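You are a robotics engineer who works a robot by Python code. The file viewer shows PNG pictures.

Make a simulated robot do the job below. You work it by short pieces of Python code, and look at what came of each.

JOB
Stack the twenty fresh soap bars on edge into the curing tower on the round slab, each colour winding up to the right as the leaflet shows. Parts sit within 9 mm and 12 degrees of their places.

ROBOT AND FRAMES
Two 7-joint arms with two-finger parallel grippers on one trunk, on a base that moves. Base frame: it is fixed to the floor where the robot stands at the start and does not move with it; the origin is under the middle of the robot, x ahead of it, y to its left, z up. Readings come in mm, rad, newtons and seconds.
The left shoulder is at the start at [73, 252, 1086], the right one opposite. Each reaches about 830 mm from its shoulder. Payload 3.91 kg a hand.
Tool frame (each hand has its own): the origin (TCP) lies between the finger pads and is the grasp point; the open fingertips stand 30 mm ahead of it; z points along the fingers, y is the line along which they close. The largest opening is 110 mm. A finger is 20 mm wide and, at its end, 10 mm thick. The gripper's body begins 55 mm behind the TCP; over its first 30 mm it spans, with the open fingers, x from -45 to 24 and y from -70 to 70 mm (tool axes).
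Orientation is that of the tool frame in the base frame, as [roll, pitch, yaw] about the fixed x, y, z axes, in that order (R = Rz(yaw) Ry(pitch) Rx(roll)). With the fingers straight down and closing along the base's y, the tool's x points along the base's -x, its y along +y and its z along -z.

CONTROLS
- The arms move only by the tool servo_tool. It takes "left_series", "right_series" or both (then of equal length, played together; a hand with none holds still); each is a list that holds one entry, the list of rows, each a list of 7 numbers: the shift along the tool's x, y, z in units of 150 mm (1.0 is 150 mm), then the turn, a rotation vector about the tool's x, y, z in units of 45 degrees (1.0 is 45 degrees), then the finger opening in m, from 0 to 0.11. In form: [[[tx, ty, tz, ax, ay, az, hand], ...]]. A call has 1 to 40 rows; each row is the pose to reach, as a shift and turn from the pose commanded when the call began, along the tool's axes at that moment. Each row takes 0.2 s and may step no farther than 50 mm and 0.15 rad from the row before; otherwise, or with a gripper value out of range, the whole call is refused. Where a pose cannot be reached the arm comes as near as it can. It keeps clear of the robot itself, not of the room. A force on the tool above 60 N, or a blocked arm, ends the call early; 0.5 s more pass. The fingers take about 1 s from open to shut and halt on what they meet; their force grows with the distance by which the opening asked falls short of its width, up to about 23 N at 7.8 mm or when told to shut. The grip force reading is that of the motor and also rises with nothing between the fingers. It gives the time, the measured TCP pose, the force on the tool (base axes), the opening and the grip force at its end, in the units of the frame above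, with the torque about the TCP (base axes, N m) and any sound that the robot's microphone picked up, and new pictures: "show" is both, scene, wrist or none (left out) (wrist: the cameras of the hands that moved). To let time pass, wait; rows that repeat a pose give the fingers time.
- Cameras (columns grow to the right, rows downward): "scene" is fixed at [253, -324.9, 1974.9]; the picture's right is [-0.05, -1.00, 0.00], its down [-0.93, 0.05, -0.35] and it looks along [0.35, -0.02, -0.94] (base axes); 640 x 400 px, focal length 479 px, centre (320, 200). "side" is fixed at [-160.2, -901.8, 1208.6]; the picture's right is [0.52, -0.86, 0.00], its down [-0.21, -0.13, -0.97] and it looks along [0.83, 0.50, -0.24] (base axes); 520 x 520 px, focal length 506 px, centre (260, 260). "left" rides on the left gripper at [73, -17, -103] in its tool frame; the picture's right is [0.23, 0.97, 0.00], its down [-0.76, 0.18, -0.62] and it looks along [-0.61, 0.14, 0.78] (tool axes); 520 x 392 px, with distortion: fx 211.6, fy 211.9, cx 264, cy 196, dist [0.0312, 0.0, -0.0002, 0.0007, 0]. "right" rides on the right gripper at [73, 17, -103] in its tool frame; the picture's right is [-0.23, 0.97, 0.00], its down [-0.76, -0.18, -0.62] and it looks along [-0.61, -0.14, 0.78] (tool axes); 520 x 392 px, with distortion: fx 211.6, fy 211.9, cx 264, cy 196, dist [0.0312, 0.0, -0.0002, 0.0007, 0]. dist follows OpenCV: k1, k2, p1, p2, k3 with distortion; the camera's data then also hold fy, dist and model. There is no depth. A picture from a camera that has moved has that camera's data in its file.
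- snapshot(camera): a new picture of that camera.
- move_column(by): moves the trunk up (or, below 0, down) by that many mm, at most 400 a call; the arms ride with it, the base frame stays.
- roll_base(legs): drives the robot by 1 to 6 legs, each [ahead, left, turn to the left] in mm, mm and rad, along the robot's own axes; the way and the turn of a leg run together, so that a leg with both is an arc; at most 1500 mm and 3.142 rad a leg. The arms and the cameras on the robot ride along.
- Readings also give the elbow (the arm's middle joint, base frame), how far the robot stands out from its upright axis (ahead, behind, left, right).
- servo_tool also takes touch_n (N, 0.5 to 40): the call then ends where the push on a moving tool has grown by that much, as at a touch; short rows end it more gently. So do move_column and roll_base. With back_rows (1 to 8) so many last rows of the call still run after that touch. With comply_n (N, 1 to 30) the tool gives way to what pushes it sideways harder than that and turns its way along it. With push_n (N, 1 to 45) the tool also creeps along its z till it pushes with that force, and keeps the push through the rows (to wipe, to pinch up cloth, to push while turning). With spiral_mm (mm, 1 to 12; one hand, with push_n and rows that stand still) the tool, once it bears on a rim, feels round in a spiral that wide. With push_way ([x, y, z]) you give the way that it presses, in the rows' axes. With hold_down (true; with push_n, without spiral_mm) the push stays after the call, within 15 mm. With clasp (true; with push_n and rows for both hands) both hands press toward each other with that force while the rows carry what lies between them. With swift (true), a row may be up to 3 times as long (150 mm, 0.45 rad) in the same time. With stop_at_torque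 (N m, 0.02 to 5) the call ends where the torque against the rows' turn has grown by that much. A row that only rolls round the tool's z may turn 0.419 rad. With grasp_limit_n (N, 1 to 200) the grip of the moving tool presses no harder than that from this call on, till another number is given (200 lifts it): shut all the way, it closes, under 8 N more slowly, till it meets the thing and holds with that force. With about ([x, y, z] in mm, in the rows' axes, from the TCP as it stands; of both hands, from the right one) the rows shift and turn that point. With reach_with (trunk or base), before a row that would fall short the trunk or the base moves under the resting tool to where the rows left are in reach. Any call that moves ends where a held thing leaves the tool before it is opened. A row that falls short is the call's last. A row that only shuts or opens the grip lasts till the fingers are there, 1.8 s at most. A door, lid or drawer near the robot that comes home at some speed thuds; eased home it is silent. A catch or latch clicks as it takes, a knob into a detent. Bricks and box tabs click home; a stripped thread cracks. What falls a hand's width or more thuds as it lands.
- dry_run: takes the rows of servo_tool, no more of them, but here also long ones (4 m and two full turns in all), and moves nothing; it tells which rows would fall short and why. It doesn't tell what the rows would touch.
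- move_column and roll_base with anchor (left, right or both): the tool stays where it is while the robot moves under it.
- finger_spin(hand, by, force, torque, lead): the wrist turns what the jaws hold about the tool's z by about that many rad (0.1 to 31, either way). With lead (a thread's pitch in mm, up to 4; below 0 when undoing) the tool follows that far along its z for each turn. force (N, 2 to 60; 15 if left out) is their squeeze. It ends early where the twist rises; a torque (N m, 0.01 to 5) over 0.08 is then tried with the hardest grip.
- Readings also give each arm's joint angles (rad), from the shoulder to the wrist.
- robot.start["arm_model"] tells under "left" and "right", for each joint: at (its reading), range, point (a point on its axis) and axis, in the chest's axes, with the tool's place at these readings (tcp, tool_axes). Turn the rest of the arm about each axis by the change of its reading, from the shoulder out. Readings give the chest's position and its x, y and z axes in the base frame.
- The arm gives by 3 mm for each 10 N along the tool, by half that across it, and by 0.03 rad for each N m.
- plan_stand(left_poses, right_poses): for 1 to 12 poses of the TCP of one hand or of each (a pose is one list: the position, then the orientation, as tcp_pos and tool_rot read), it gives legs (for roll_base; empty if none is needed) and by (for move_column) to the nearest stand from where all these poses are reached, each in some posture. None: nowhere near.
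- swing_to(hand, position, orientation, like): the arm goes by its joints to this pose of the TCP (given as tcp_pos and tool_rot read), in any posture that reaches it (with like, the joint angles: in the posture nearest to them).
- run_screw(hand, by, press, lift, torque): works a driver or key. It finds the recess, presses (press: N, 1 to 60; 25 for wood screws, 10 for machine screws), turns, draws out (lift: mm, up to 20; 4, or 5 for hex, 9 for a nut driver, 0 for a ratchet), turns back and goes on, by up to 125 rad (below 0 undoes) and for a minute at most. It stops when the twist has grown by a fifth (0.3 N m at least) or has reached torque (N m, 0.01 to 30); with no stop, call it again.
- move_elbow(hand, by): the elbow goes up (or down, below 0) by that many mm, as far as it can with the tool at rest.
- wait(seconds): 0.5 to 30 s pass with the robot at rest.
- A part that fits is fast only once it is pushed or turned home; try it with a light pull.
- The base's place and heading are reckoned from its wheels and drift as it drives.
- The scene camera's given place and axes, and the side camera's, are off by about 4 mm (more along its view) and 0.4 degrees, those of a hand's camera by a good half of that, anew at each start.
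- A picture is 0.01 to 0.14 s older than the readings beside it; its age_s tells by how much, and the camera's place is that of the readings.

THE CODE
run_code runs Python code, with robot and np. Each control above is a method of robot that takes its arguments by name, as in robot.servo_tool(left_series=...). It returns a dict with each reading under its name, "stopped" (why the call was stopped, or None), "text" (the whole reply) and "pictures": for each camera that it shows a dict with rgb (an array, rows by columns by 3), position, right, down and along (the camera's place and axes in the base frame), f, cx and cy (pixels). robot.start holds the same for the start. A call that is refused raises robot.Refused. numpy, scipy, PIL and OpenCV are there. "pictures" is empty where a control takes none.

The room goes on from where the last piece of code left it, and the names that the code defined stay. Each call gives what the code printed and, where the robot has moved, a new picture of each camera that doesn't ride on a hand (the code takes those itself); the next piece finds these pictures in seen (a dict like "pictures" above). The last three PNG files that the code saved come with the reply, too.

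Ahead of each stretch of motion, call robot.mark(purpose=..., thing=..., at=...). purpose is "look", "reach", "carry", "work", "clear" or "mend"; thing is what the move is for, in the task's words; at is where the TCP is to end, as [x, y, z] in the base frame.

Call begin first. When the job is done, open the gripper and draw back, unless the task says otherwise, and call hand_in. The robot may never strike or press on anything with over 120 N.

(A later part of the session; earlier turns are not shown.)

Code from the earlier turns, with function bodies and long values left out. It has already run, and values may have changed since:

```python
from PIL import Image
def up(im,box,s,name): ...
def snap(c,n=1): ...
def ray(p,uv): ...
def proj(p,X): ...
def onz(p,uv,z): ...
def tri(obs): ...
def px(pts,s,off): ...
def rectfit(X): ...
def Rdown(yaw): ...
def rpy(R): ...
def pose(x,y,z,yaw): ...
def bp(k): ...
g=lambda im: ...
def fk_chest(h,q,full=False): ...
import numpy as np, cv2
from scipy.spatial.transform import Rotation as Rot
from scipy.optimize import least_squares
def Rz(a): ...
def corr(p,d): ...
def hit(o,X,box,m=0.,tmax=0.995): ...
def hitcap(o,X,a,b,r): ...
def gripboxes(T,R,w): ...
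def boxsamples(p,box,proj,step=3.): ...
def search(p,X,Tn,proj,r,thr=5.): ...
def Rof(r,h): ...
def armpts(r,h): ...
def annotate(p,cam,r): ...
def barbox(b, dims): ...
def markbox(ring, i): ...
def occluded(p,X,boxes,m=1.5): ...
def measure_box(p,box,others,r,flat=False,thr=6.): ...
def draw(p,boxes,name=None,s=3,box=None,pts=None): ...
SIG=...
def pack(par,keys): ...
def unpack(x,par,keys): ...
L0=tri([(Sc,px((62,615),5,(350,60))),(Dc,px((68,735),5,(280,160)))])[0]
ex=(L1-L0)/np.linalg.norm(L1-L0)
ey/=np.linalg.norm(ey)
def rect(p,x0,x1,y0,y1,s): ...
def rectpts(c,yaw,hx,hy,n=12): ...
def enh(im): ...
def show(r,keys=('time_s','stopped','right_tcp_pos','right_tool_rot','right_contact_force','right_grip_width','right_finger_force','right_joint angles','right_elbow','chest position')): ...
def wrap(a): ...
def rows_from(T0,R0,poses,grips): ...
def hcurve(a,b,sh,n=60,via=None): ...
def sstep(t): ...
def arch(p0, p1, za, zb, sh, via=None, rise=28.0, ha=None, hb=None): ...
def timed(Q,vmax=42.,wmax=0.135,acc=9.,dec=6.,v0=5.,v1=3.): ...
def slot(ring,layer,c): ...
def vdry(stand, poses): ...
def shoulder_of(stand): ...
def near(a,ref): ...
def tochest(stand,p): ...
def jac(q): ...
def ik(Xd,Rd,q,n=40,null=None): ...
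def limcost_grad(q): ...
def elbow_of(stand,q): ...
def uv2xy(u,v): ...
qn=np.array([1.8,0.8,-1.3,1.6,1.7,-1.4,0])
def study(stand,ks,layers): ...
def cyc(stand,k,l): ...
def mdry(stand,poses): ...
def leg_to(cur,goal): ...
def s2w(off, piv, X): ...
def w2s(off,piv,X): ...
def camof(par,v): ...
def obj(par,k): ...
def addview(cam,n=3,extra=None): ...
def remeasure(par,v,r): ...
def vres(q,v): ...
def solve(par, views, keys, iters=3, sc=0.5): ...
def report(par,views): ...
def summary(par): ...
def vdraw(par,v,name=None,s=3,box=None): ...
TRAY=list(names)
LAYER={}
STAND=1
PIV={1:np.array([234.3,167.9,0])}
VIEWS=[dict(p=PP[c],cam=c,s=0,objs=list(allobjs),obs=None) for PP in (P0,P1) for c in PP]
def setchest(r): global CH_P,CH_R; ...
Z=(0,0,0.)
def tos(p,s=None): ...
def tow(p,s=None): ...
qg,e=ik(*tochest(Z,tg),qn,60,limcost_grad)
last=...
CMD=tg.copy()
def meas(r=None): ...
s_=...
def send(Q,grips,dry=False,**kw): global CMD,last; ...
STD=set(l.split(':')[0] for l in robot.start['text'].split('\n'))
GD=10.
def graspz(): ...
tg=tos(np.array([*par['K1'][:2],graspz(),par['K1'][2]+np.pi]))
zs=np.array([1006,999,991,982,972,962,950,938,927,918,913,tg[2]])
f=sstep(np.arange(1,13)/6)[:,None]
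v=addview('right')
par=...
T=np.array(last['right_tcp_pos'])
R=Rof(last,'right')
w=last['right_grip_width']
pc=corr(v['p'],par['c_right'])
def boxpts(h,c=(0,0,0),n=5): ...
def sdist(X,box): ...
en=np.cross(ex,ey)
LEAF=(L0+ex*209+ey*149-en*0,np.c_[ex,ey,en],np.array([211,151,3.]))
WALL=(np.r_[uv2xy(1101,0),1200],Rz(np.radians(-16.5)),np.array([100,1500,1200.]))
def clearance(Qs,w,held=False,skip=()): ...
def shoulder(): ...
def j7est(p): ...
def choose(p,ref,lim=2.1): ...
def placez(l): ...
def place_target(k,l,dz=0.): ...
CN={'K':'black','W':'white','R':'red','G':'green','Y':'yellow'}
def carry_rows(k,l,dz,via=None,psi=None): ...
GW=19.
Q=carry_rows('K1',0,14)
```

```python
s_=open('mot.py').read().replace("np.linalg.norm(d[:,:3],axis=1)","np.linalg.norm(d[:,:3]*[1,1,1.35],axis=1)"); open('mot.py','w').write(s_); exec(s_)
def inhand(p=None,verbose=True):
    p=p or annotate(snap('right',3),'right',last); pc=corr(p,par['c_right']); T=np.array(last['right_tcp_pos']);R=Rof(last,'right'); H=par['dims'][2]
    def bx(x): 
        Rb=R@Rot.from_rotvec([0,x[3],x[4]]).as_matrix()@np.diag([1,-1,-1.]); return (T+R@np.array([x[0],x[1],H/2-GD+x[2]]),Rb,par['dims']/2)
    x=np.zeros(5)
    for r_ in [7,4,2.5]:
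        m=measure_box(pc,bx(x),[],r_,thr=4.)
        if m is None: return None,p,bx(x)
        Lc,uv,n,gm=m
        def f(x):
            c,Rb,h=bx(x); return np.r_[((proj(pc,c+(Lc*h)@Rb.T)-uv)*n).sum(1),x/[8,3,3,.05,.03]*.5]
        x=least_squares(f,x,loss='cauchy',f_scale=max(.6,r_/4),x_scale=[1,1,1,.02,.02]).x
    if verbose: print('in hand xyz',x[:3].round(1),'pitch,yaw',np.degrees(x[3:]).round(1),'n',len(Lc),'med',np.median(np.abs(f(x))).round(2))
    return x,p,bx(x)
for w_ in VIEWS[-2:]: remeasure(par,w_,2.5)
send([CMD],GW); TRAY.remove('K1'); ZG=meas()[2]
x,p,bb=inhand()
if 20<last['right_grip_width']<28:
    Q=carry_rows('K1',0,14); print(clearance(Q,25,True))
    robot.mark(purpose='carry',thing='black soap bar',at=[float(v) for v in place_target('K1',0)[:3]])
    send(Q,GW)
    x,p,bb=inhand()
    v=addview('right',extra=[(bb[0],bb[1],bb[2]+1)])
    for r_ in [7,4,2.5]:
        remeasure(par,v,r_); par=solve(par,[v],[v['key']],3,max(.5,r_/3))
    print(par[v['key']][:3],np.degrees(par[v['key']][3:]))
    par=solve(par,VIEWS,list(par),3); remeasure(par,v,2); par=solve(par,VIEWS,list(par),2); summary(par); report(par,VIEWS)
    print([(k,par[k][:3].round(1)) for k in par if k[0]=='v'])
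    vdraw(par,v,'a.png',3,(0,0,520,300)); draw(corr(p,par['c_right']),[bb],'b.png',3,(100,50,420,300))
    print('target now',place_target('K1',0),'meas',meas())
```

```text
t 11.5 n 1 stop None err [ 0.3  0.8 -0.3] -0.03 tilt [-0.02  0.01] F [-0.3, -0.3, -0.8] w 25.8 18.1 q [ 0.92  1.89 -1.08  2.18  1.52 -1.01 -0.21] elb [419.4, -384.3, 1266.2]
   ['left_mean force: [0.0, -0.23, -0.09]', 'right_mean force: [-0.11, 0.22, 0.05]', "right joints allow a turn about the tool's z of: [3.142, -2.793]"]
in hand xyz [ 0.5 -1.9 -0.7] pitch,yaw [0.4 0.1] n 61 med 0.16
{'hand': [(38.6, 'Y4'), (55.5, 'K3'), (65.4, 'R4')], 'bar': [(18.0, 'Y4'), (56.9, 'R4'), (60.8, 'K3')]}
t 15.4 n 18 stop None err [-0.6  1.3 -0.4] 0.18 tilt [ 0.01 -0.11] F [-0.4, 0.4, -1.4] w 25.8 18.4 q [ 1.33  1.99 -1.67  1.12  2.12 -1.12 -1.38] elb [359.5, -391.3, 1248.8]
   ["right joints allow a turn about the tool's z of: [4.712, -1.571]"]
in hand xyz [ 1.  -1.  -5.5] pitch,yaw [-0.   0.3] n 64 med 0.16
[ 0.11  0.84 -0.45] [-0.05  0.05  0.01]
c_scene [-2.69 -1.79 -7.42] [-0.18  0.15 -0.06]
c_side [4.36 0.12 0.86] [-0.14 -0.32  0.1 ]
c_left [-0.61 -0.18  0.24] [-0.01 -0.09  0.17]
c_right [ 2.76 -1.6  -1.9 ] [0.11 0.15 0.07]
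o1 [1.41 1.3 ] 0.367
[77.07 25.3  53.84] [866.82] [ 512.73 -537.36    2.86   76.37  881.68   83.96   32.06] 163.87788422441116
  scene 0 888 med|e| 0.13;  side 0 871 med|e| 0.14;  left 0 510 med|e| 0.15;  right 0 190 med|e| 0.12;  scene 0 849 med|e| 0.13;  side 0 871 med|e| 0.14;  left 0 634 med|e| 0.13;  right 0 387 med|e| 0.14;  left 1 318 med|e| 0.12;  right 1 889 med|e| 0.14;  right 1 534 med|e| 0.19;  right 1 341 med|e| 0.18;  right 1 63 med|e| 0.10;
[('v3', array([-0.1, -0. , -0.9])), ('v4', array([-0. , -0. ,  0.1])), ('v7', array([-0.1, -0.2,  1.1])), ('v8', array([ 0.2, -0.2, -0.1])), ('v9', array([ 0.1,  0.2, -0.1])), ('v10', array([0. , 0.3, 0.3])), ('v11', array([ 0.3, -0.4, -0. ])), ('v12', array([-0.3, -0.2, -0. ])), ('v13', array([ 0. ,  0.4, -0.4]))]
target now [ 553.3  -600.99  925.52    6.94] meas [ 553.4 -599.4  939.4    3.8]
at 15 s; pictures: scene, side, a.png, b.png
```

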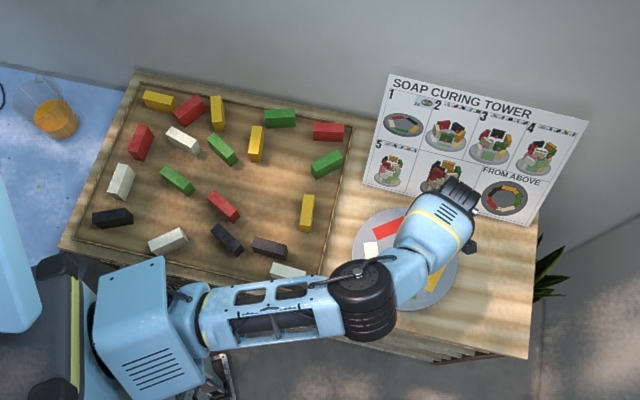

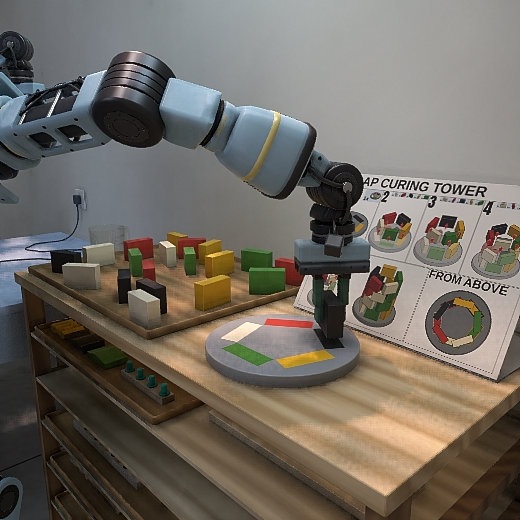

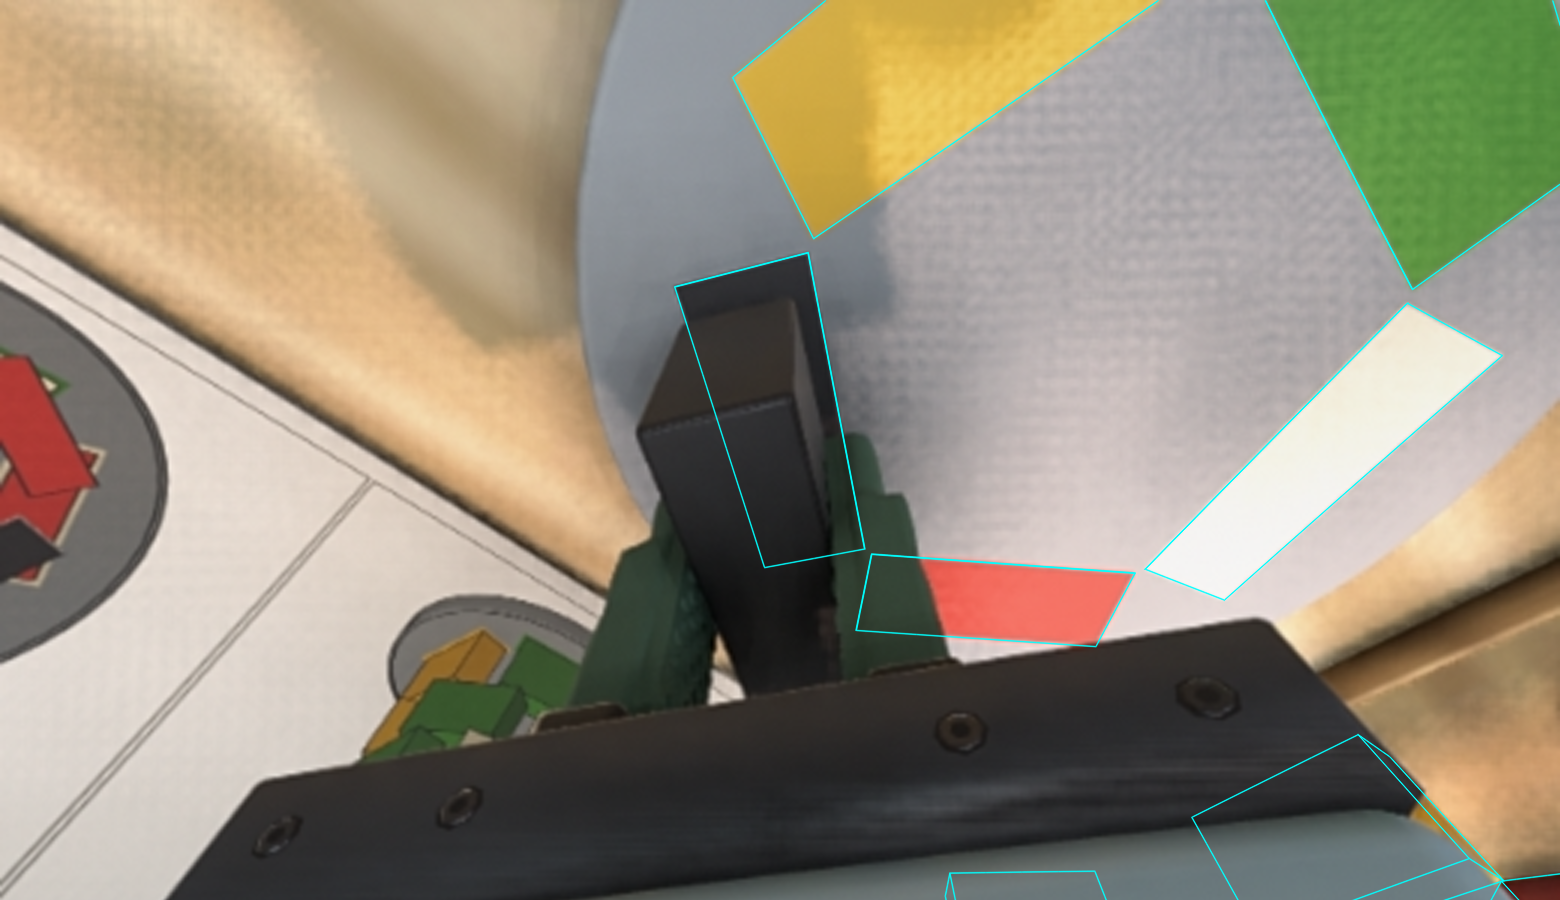

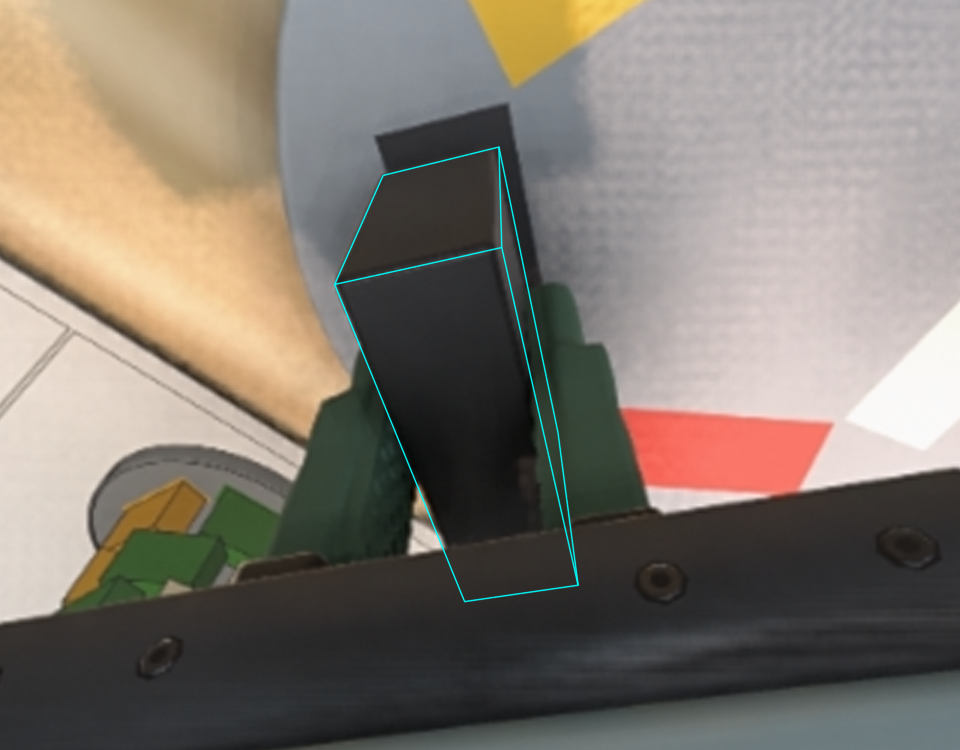

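```python
tg=place_target('K1',0); tg[3]=near(tg[3],CMD[3]); e=meas()-CMD; tg[:2]-=e[:2]
zs=tg[2]+np.array([9.5,5.5,2.8,1.2,0,-1,-2,-3,-4]); Q=np.tile(tg,(len(zs),1)); Q[:,2]=zs
r=send(Q,GW,touch_n=3.); print(r['text']); print(meas(),ZG)
```

```text
t 17.3 n 9 stop stopped in row 7 (right hand): the force on the tool changed by as much as was asked; the commanded pose now lies on the row's line, as far along as the tool got err [-0.5  0.5  3.9] 0.22 tilt [ 0.01 -0.11] F [-1.0, 0.4, 0.3] w 25.8 18.1 q [ 1.35  1.96 -1.72  1.09  2.14 -1.09 -1.4 ] elb [362.2, -395.9, 1240.6]
   ["right joints allow a turn about the tool's z of: [4.712, -1.571]", "stopped in row 7 (right hand): the force on the tool changed by as much as was asked; the commanded pose now lies on the row's line, as far along as the tool got"]
time_s: 17.3
left_tcp_pos: [700.4, 339.4, 1229.9]
left_tool_rot: [3.14, 0.004, -2.845]
left_contact_force: [0.4, 0.2, 0.2]
left_torque: [0.0, -0.02, -0.02]
left_grip_width: 110.1
left_finger_force: 0.1
left_joint angles: [2.194, 0.166, -1.227, 1.279, -1.422, 2.005, -1.948]
left_elbow: [503.0, 535.7, 1284.5]
right_tcp_pos: [553.4, -601.8, 925.4]
right_tool_rot: [-3.14, -0.001, -2.483]
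right_contact_force: [-1.0, 0.4, 0.3]
right_torque: [0.04, -0.02, 0.03]
right_grip_width: 25.8
right_finger_force: 18.1
right_joint angles: [1.349, 1.963, -1.717, 1.089, 2.138, -1.093, -1.395]
right_elbow: [362.2, -395.9, 1240.6]
right joints allow a turn about the tool's z of: [4.712, -1.571]
trunk travel left (down, up): [-448.0, 66.0]
robot x, y, heading: [234.5, 168.0, 0.298]
stands out: [545.0, 280.0, 355.0, 886.0]
chest position: [261.8, 171.2, 1197.8]
chest axes: [[0.8939, 0.2715, -0.3567], [-0.2906, 0.9568, 0.0], [0.3413, 0.1036, 0.9342]]
stopped in row 7 (right hand): the force on the tool changed by as much as was asked; the commanded pose now lies on the row's line, as far along as the tool got
[ 553.4 -601.8  925.4    3.8] 910.6
at 17 s; pictures: scene, side
```

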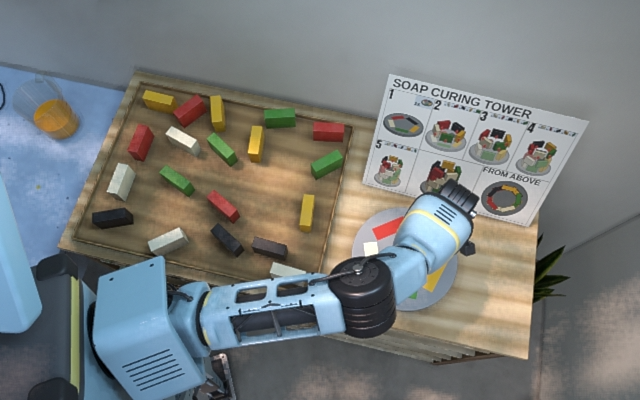

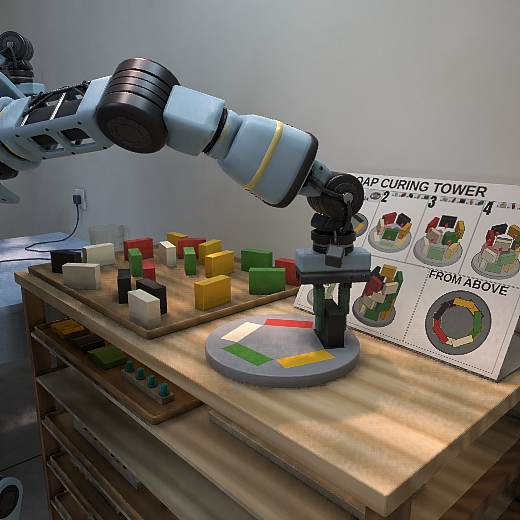

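```python
STD|={"right joints allow a turn about the tool's z of",'left_mean force','right_mean force'}
CMD[2]=meas()[2]
OW=50.
def pick_target(k): return tos(np.array([*par[k][:2],graspz(),par[k][2]]))
def choose2(k,l):
    p=pick_target(k); best=None
    for i in(-1,0,1):
        a=np.r_[p[:3],near(p[3],CMD[3])+i*np.pi]; b=choose(place_target(k,l),a[3])
        c=abs(a[3]-CMD[3])+abs(b[3]-a[3])+10*max(0,abs(j7est(a))-2.1)+.35*abs(j7est(a))+.35*abs(j7est(b))
        if best is None or c<best[0]: best=(c,a,b)
    return best[1]
def reach_rows(k,l,via=None,psi=None,dz=0.):
    tg=choose2(k,l)
    if psi is not None: tg[3]=near(tg[3],psi)
    tg[2]+=dz
    za=CMD[2]+GD+30+8; zb=max(graspz()+GD+30+8,tg[2])
    return timed(arch(CMD,tg,za,zb,shoulder(),via,rise=24,ha=190,hb=40))
def release(k,l,w=OW):
    robot.mark(purpose='clear',thing=CN[k[0]]+' soap bar',at=[float(v) for v in CMD[:3]])
    send([CMD],w); LAYER[k]=l; m=tow(meas()); par['t'+k]=np.array([m[0],m[1],m[3]])
def look(glob=True,r0=6,extra=None,name='a.png'):
    global par
    v=addview('right',extra=extra)
    for r_ in [r0,4,2.5]:
        remeasure(par,v,r_); par=solve(par,[v],[v['key']],3,max(.5,r_/3))
    if glob:
        par=solve(par,VIEWS,list(par),2); remeasure(par,v,2); par=solve(par,VIEWS,list(par),2)
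    print('view',par[v['key']][:3].round(1),np.degrees(par[v['key']][3:]).round(2),end=''); report(par,[v])
    if name: vdraw(par,v,name,2,(0,0,520,300))
    return v
def reach(k,l,w=OW,minc=5.,**kw):
    Q=reach_rows(k,l,**kw); c=clearance(Q,w); d=send(Q,w,True)['text']; print(k,'psi',np.degrees([CMD[3],Q[-1,3]]).round(),len(Q),c,d)
    assert c['hand'][0][0]>=minc and d.startswith('every')
    robot.mark(purpose='reach',thing=CN[k[0]]+' soap bar',at=[float(v) for v in Q[-1,:3]])
    r=send(Q,w); assert not r['stopped']
def offset(k):
    t=pick_target(k); m=meas(); d=Rdown(m[3]).T@(t[:3]-m[:3]); print('bar from tool',d.round(1),np.degrees(near(t[3],m[3])-m[3]).round(1)); return d
release('K1',0)
v=look(name='b.png')
reach('Y1',0)
v=look(); offset('Y1'); summary(par)
```

```text
t 17.9 n 1 stop None err [-0.5  0.5  0. ] 0.22 tilt [ 0.01 -0.11] F [-0.8, 0.3, -0.3] w 49.8 0.0 q [ 1.35  1.96 -1.72  1.09  2.14 -1.09 -1.4 ] elb [362.2, -395.9, 1240.6]
view [0.1 0.5 1. ] [-0.11  0.01  0.03]  right 1 134 med|e| 0.14;
Y1 psi [218. 251.] 27 {'hand': [(11.2, 'tK1'), (12.3, 'Y1'), (30.5, 'R1')]} every row is in reach
t 23.7 n 27 stop None err [ 0.7 -0.2 -1. ] -0.26 tilt [-0.14 -0.13] F [0.2, -0.3, -0.1] w 49.8 0.0 q [ 1.58  0.41 -0.95  0.76  1.   -1.64 -0.71] elb [674.0, -79.7, 1095.4]
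view [ 0.9 -0.4  0.3] [ 0.03  0.06 -0.  ]  right 1 242 med|e| 0.32;
bar from tool [-1.  -1.1 -0.4] 0.3
c_scene [-3.24 -1.94 -7.03] [-0.13  0.18  0.04]
c_side [3.49 0.5  1.38] [-0.14 -0.22  0.12]
c_left [-0.58  0.86  1.79] [-0.06 -0.14  0.23]
c_right [ 3.73 -1.3  -0.62] [0.07 0.08 0.17]
o1 [ 1.88 -0.  ] 0.423
[77.12 25.31 53.92] [866.01] [ 513.81 -537.35    2.86   76.41  880.95   84.01   32.09] 163.79495396027193
at 24 s; pictures: scene, side, b.png, a.png
```

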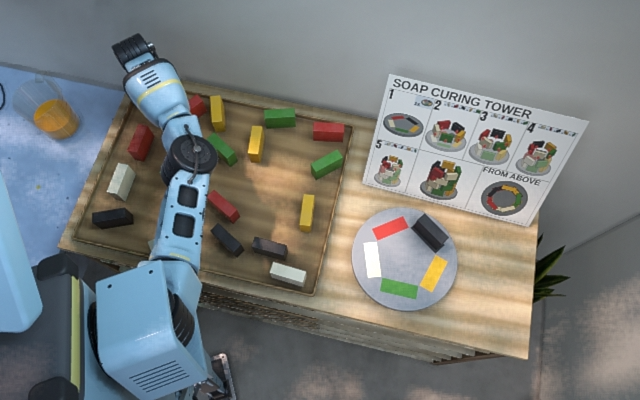

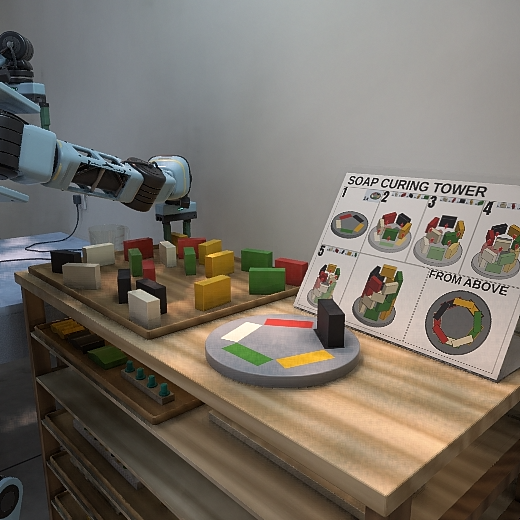

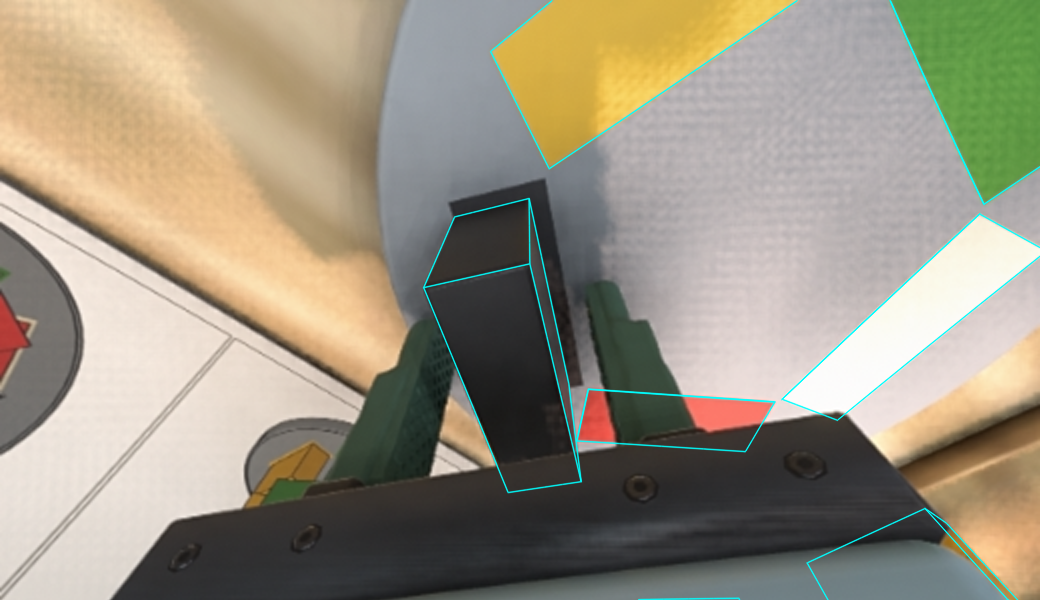

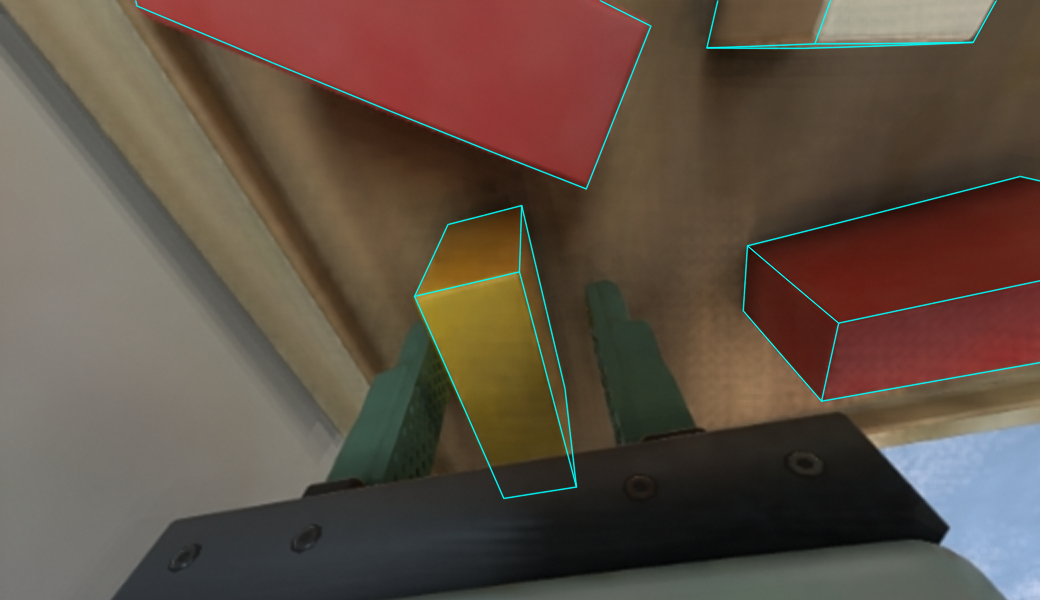

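```python
def fixedlook():
    global par
    vs=[addview(c,3) for c in('scene','side')]
    for r_ in (2.5,1.5):
        for v in vs: remeasure(par,v,r_)
        par=solve(par,VIEWS,list(par),2)
    return vs
def errors():
    for k,l in LAYER.items():
        s_=slot(par['ring'],l,k[0]); b=par['t'+k]; d=Rz(s_[2])[:2,:2].T@(b[:2]-s_[:2])
        print('%s/%d tan %.1f in %.1f yaw %.1f'%(k,l+1,d[0],d[1],np.degrees(near(b[2],s_[2])-s_[2])),end=' | ')
    print()
def grip(k):
    global ZG,DX
    DX=float(offset(k)[0]); send([CMD],GW); assert 21<last['right_grip_width']<29 and last['right_finger_force']>10
    TRAY.remove(k); ZG=meas()[2]-graspz()
def ptarget(k,l,ref):
    tg=place_target(k,l); tg[3]=near(tg[3],ref); tg[:2]-=DX*np.array([np.cos(tg[3]),np.sin(tg[3])]); tg[2]+=ZG; return tg
def carry(k,l,via=None,psi=None,dz=7.,minc=5.):
    ref=choose(place_target(k,l),CMD[3])[3] if psi is None else psi
    tg=ptarget(k,l,ref); tg[2]+=dz
    H=par['dims'][2]; za=graspz()+H+6; zb=max(za,placez(l)+(H+6 if any(x==l for x in LAYER.values()) else 25))
    Q=timed(arch(CMD,tg,za,zb,shoulder(),via,rise=22,ha=0,hb=min(230,0.6*np.linalg.norm(tg[:2]-CMD[:2]))))
    c=clearance(Q,25,True); d=send(Q,GW,True)['text']; print(k,'psi',np.degrees([CMD[3],Q[-1,3]]).round(),len(Q),c,d)
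    assert c['hand'][0][0]>=minc and c['bar'][0][0]>=minc and d.startswith('every')
    robot.mark(purpose='carry',thing=CN[k[0]]+' soap bar',at=[float(v) for v in tg[:3]-[0,0,dz]])
    r=send(Q,GW); assert not r['stopped'] and last['right_grip_width']>21
def setdown(k,l):
    tg=ptarget(k,l,CMD[3]); e=meas()-CMD; tg[:2]-=e[:2]; z0=tg[2]
    zs=tg[2]+np.array([4,2,.7,-.4,-1.5,-2.6,-3.7]); Q=np.tile(tg,(len(zs),1)); Q[:,2]=zs
    r=send(Q,GW,touch_n=3.); 
    if r['stopped']: CMD[2]=meas()[2]
    print('contact at',(meas()[2]-z0).round(1)); assert r['stopped'] and 'as much as was asked' in r['stopped'] and abs(meas()[2]-z0)<2.6
vs=fixedlook(); errors(); summary(par)
grip('Y1'); carry('Y1',0)
x,p,bb=inhand(); v=look(extra=[(bb[0],bb[1],bb[2]+1)]); draw(corr(p,par['c_right']),[bb],'b.png',2,(100,50,420,300))
setdown('Y1',0)
```

```text
K1/1 tan 1.0 in -2.8 yaw 0.0 | 
c_scene [-3.14 -2.23 -6.94] [-0.14  0.18  0.04]
c_side [3.45 0.34 1.2 ] [-0.15 -0.21  0.12]
c_left [-0.56  0.79  1.82] [-0.07 -0.15  0.23]
c_right [ 3.77 -1.37 -0.65] [0.06 0.07 0.18]
o1 [ 1.91 -0.1 ] 0.424
[77.13 25.31 53.95] [865.95] [ 513.83 -537.41    2.86   76.43  880.94   84.02   32.1 ] 163.7945878740162
bar from tool [-1.  -1.2 -0.4] 0.4
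t 24.2 n 1 stop None err [ 0.8 -0.1 -0.9] 0.2 tilt [-0.09 -0.15] F [0.4, 0.3, 0.7] w 25.9 16.4 q [ 1.58  0.41 -0.95  0.76  1.   -1.64 -0.72] elb [674.0, -79.7, 1095.4]
Y1 psi [251. 145.] 29 {'hand': [(40.0, 'R1'), (40.4, 'wall'), (41.8, 'tK1')], 'bar': [(15.8, 'tK1'), (17.4, 'R1'), (29.9, 'Y2')]} every row is in reach
t 30.3 n 29 stop None err [-0.8  0.3 -0.1] 0.05 tilt [-0.01 -0.02] F [0.5, -0.5, -1.1] w 25.8 18.4 q [ 1.47  2.18 -1.84  1.26  2.08 -1.06 -0.2 ] elb [288.1, -387.0, 1256.7]
in hand xyz [-1.5  0.3  3. ] pitch,yaw [1.4 0.1] n 61 med 0.2
view [-0.2  0.6  0.4] [-0.03 -0.01 -0.01]  right 1 47 med|e| 0.33;
t 31.9 n 7 stop stopped in row 5 (right hand): the force on the tool changed by as much as was asked; the commanded pose now lies on the row's line, as far along as the tool got err [0.3 0.7 4. ] 0.05 tilt [-0.06  0.01] F [-0.2, -0.5, 1.1] w 25.8 18.1 q [ 1.48  2.18 -1.86  1.26  2.08 -1.05 -0.19] elb [292.0, -388.3, 1256.5]
   ["stopped in row 5 (right hand): the force on the tool changed by as much as was asked; the commanded pose now lies on the row's line, as far along as the tool got"]
contact at 0.3
at 32 s; pictures: scene, side, a.png, b.png
```

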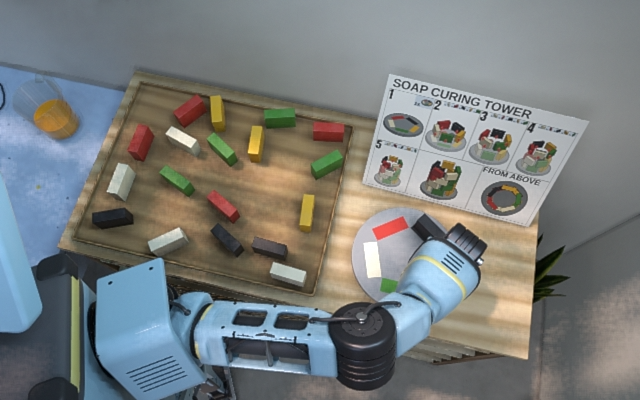

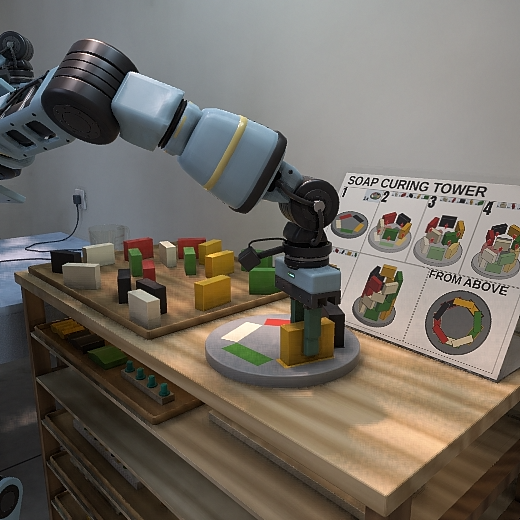

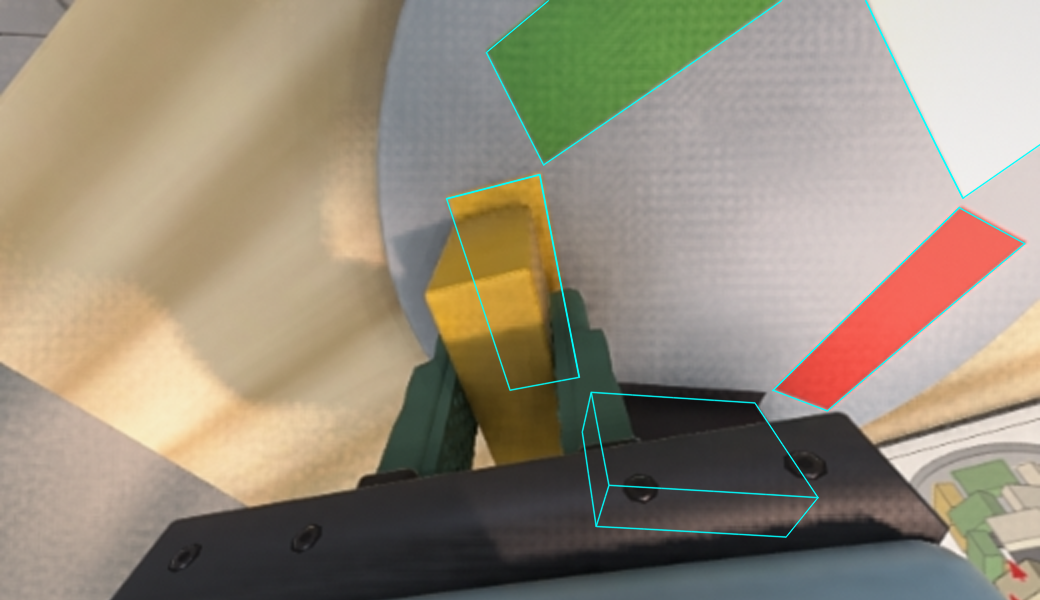

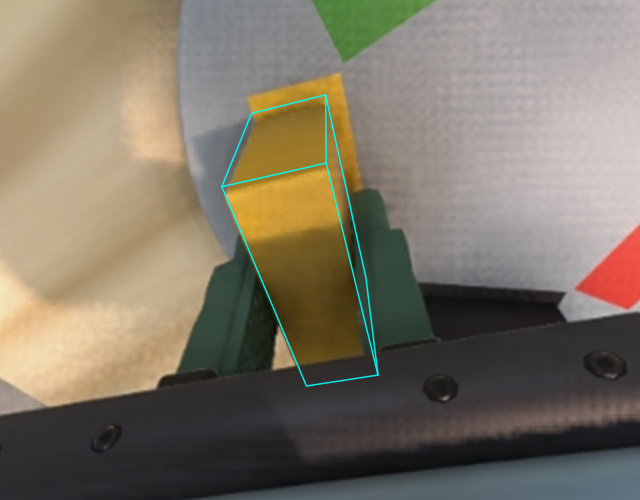

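```python
REL={'K1':(1,np.array([553.4,-601.8,925.4,3.800]))}
_rel=release
def release(k,l,w=OW):
    REL[k]=(STAND,meas(),DX); _rel(k,l,w)
def reloff():
    for k,t in REL.items():
        m=tow(t[1],t[0]); d=Rdown(m[3])[:2,:2].T@(par['t'+k][:2]-m[:2]); print(k,d.round(1),end=' ')
    print()
release('Y1',0); v=look(name='b.png')
reach('G2',0); v=look(); vs=fixedlook(); errors(); reloff(); offset('G2'); summary(par)
a=vdraw(par,vs[0],None,4,(340,190,470,320)); b=vdraw(par,vs[1],None,4,(195,260,375,390)); Image.fromarray(np.hstack([a,b])).save('c.png')
```

```text
t 32.7 n 1 stop None err [0.4 0.7 0. ] 0.05 tilt [-0.06  0.01] F [0.1, 0.5, -0.1] w 49.7 0.1 q [ 1.48  2.18 -1.86  1.26  2.08 -1.05 -0.19] elb [292.0, -388.3, 1256.5]
view [-0.2 -0.7 -0.5] [0.06 0.01 0.02]  right 1 109 med|e| 0.24;
G2 psi [145. 222.] 23 {'hand': [(11.7, 'tY1'), (12.3, 'G2'), (30.3, 'Y3')]} every row is in reach
t 37.8 n 23 stop None err [ 0.5 -1.3  0.3] -0.05 tilt [-0.19 -0.05] F [0.2, -0.5, 0.0] w 49.7 0.0 q [ 1.2   1.12 -0.86  1.71  1.28 -1.63  0.04] elb [566.3, -306.1, 1089.7]
view [ 0.5 -0.7  0.1] [0.03 0.01 0.04]  right 1 286 med|e| 0.14;
K1/1 tan 1.0 in -2.9 yaw 0.1 | Y1/1 tan 1.3 in 0.9 yaw 0.3 | 
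K1 [-3.3 -0.5] Y1 [-1.8 -0.2] 
bar from tool [-0.5  1.4  0.3] 0.1
c_scene [-3.9  -3.33 -5.39] [-0.16  0.19  0.05]
c_side [3.2  0.51 3.13] [-0.15 -0.2   0.12]
c_left [-0.44  1.29  3.08] [-0.06 -0.15  0.25]
c_right [ 4.59 -0.72  0.67] [0.08 0.07 0.19]
o1 [ 2.13 -0.96] 0.429
[77.09 25.29 53.97] [865.51] [ 514.85 -536.68    2.86   76.35  880.54   84.01   32.06] 163.78801119583582
at 38 s; pictures: scene, side, b.png, a.png, c.png
```

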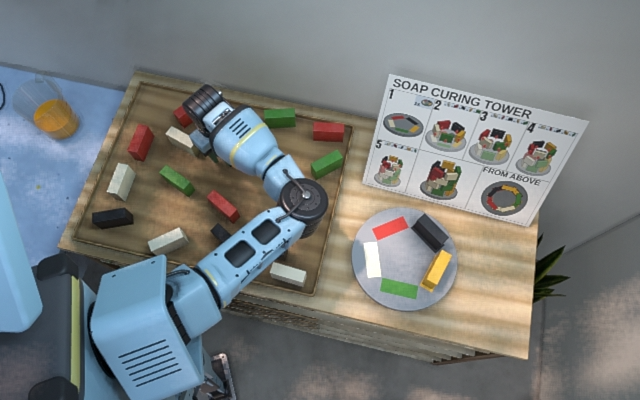

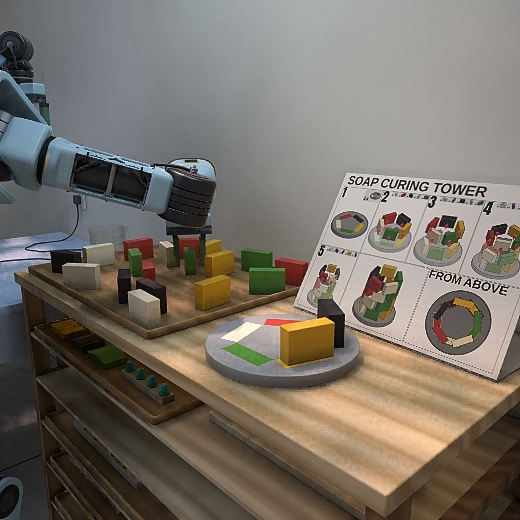

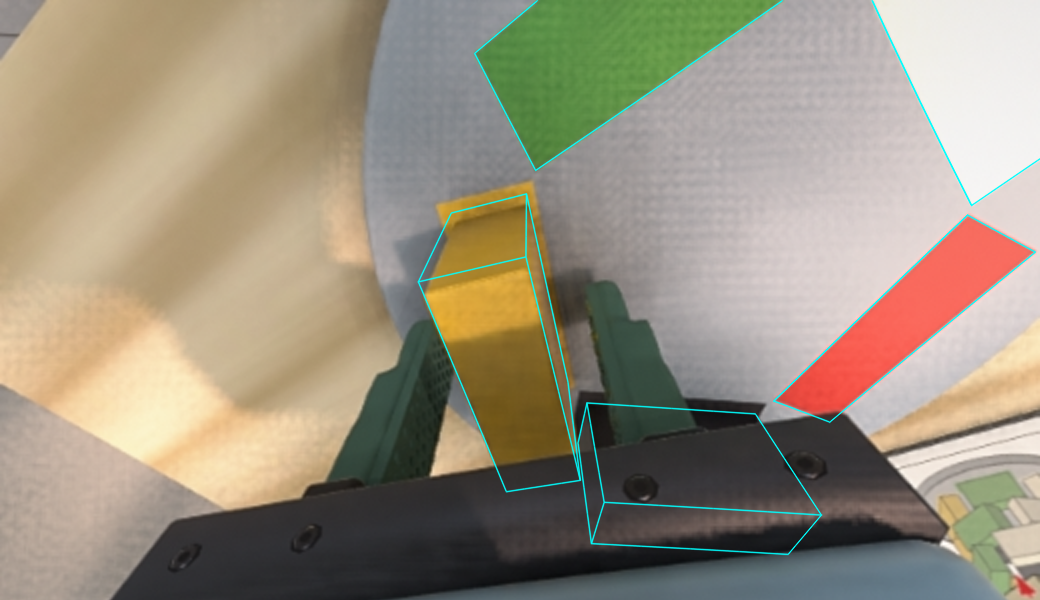

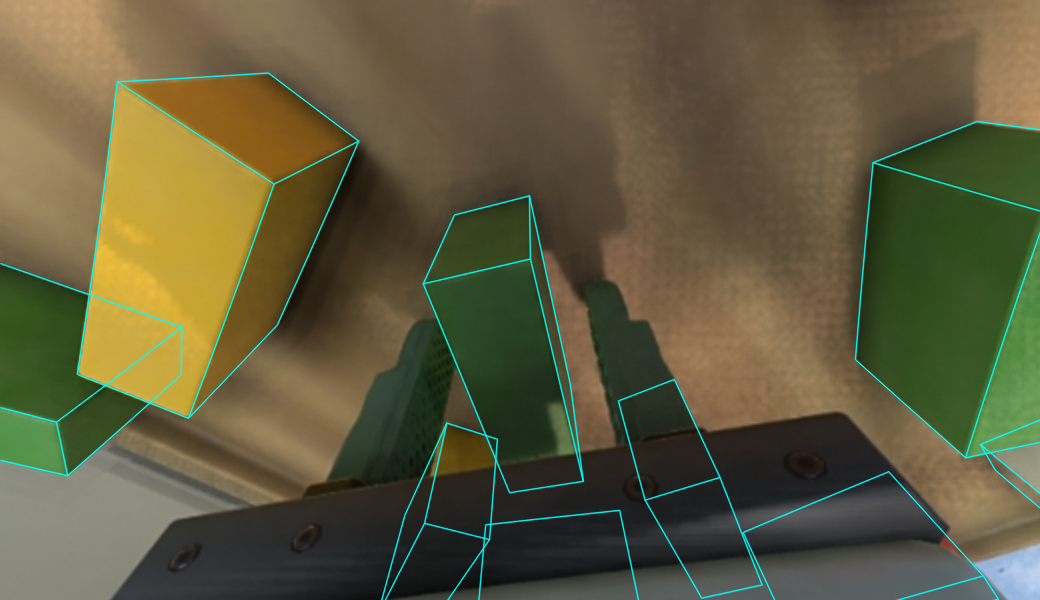

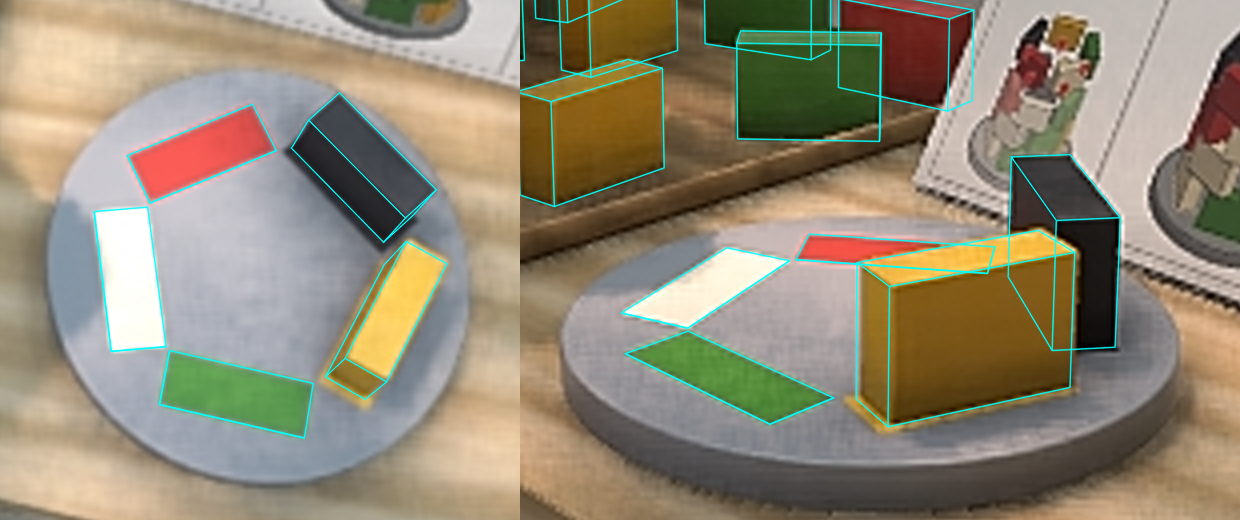

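```python
s_=open('ba.py').read().replace("b[idx[k]]-=par[k]/SIG[k[2:]]**2","b[idx[k]]-=(par[k]-PRI.get(k,0))/SIG[k[2:]]**2"); open('ba.py','w').write(s_); exec(s_)
PRI={'c_right':np.array([3.4,-1.4,-1.2,0,0,0])}; SIG['right']=np.array([.15,.15,.15,.003,.003,.003]); SIGV=np.array([1.,1.,1.,.002,.002,.002])
par=solve(par,VIEWS,list(par),4); summary(par); errors(); reloff()
def truetool(v):
    # tool pose in the stand's frame as the camera of view v has it
    a=corr(v['p'],par['c_right']); b=corr(v['p'],par['c_right']+par[v['key']])
    Ca=np.c_[a['right'],a['down'],a['along']];Cb=np.c_[b['right'],b['down'],b['along']]; dR=Cb@Ca.T; m=meas()
    return np.r_[b['position']+dR@(m[:3]-a['position']),m[3]+Rot.from_matrix(dR).as_rotvec()[2]]
def lastright(): return [v for v in VIEWS if v['cam']=='right'][-1]
def offset(k):
    t=pick_target(k); m=truetool(lastright()); d=Rdown(m[3]).T@(t[:3]-m[:3]); print('bar from tool',d.round(1),np.degrees(near(t[3],m[3])-m[3]).round(1)); return d
def setdown(k,l):
    tg=ptarget(k,l,CMD[3]); e=truetool(lastright())-CMD; print('seen error',e[:3].round(1)); tg[:2]-=np.clip(e[:2],-3,3); z0=tg[2]
    zs=tg[2]+np.array([4,2,.7,-.4,-1.5,-2.6,-3.7]); Q=np.tile(tg,(len(zs),1)); Q[:,2]=zs
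    r=send(Q,GW,touch_n=3.); 
    if r['stopped']: CMD[2]=meas()[2]
    print('contact at',(meas()[2]-z0).round(1)); assert r['stopped'] and 'as much as was asked' in r['stopped'] and abs(meas()[2]-z0)<2.6
def heldbox(m=1.5):
    T=np.array(last['right_tcp_pos']);R=Rof(last,'right'); return (T+R@[DX,0,par['dims'][2]/2-GD],R,par['dims']/2+m)
def place(k,l,**kw):
    grip(k); carry(k,l,**kw); v=look(extra=[heldbox()],name='b.png',r0=5); setdown(k,l)
def send(Q,grips,dry=False,**kw):
    global CMD,last
    Q=np.array(Q,float).reshape(-1,4); grips=np.broadcast_to(grips,len(Q))
    rows=rows_from(CMD[:3],Rdown(CMD[3]),Q,grips)
    for r_,q in zip(rows,Q): r_[3:6]=[0.,0.,float(-(q[3]-CMD[3])/np.radians(45))]
    if dry: return robot.dry_run(right_series=[rows])
    last=robot.servo_tool(right_series=[rows],**kw)
    CMD=Q[-1].copy(); m=meas()
    print(' t',last['time_s'],'n',len(Q),'err',(m-CMD)[:3].round(1),np.degrees(m[3]-CMD[3]).round(1),'tilt',np.degrees(Rof(last,'right')[:2,2]).round(1),'F',last['right_contact_force'],'w',last['right_grip_width'],last['right_finger_force'],'q',np.round(last['right_joint angles'],2),'elb',np.round(last['right_elbow']))
    extra=[l[:40] if 'as much as was asked' in l else l for l in last['text'].split('\n') if not l.split(':')[0] in STD]
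    if extra: print('  ',extra)
    return last
place('G2',0)
```

```text
c_scene [-3.28 -2.29 -6.68] [-0.17  0.21  0.07]
c_side [ 2.59 -0.07  1.24] [-0.15 -0.18  0.13]
c_left [-0.89  0.63  1.32] [-0.05 -0.17  0.24]
c_right [ 3.48 -1.35 -1.15] [0.06 0.05 0.22]
o1 [ 1.01 -0.8 ] 0.457
[77.05 25.28 53.94] [866.63] [ 512.89 -537.47    2.86   76.33  881.7    83.99   32.05] 163.77939443626923
K1/1 tan 1.0 in -2.9 yaw 0.1 | Y1/1 tan 1.9 in 0.9 yaw 0.3 | 
K1 [-1.6 -0.6] Y1 [-2.1 -1.7] 
bar from tool [ 0.9  0.  -1.3] 0.1
 t 38.8 n 1 err [ 0.5 -1.3  0.2] -0.1 tilt [-0.2 -0. ] F [-0.1, 0.3, 0.3] w 25.8 18.0 q [ 1.2   1.12 -0.86  1.71  1.28 -1.63  0.04] elb [ 566. -306. 1090.]
G2 psi [222. 253.] 23 {'hand': [(38.5, 'tY1'), (39.8, 'W1'), (40.0, 'Y2')], 'bar': [(14.4, 'tY1'), (22.7, 'W1'), (27.4, 'Y2')]} every row is in reach
 t 43.8 n 23 err [ 1.3  0.3 -0.3] -0.0 tilt [-0.2 -0.1] F [-0.7, -0.3, -1.1] w 25.8 17.8 q [ 1.53  2.42 -1.82  1.72  1.83 -1.03 -1.8 ] elb [ 215. -358. 1275.]
view [0.6 0.8 1.5] [ 0.04  0.21 -0.16]  right 1 146 med|e| 0.38;
seen error [ 1.1  2.1 -1. ]
 t 45.6 n 7 err [ 0.5 -1.8  2.9] -0.0 tilt [-0.2 -0.2] F [-0.4, 0.5, -0.8] w 25.8 18.3 q [ 1.54  2.41 -1.84  1.7   1.83 -1.02 -1.81] elb [ 216. -360. 1270.]
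   ['stopped in row 7 (right hand): the force']
contact at -0.8
at 46 s; pictures: scene, side, b.png
```

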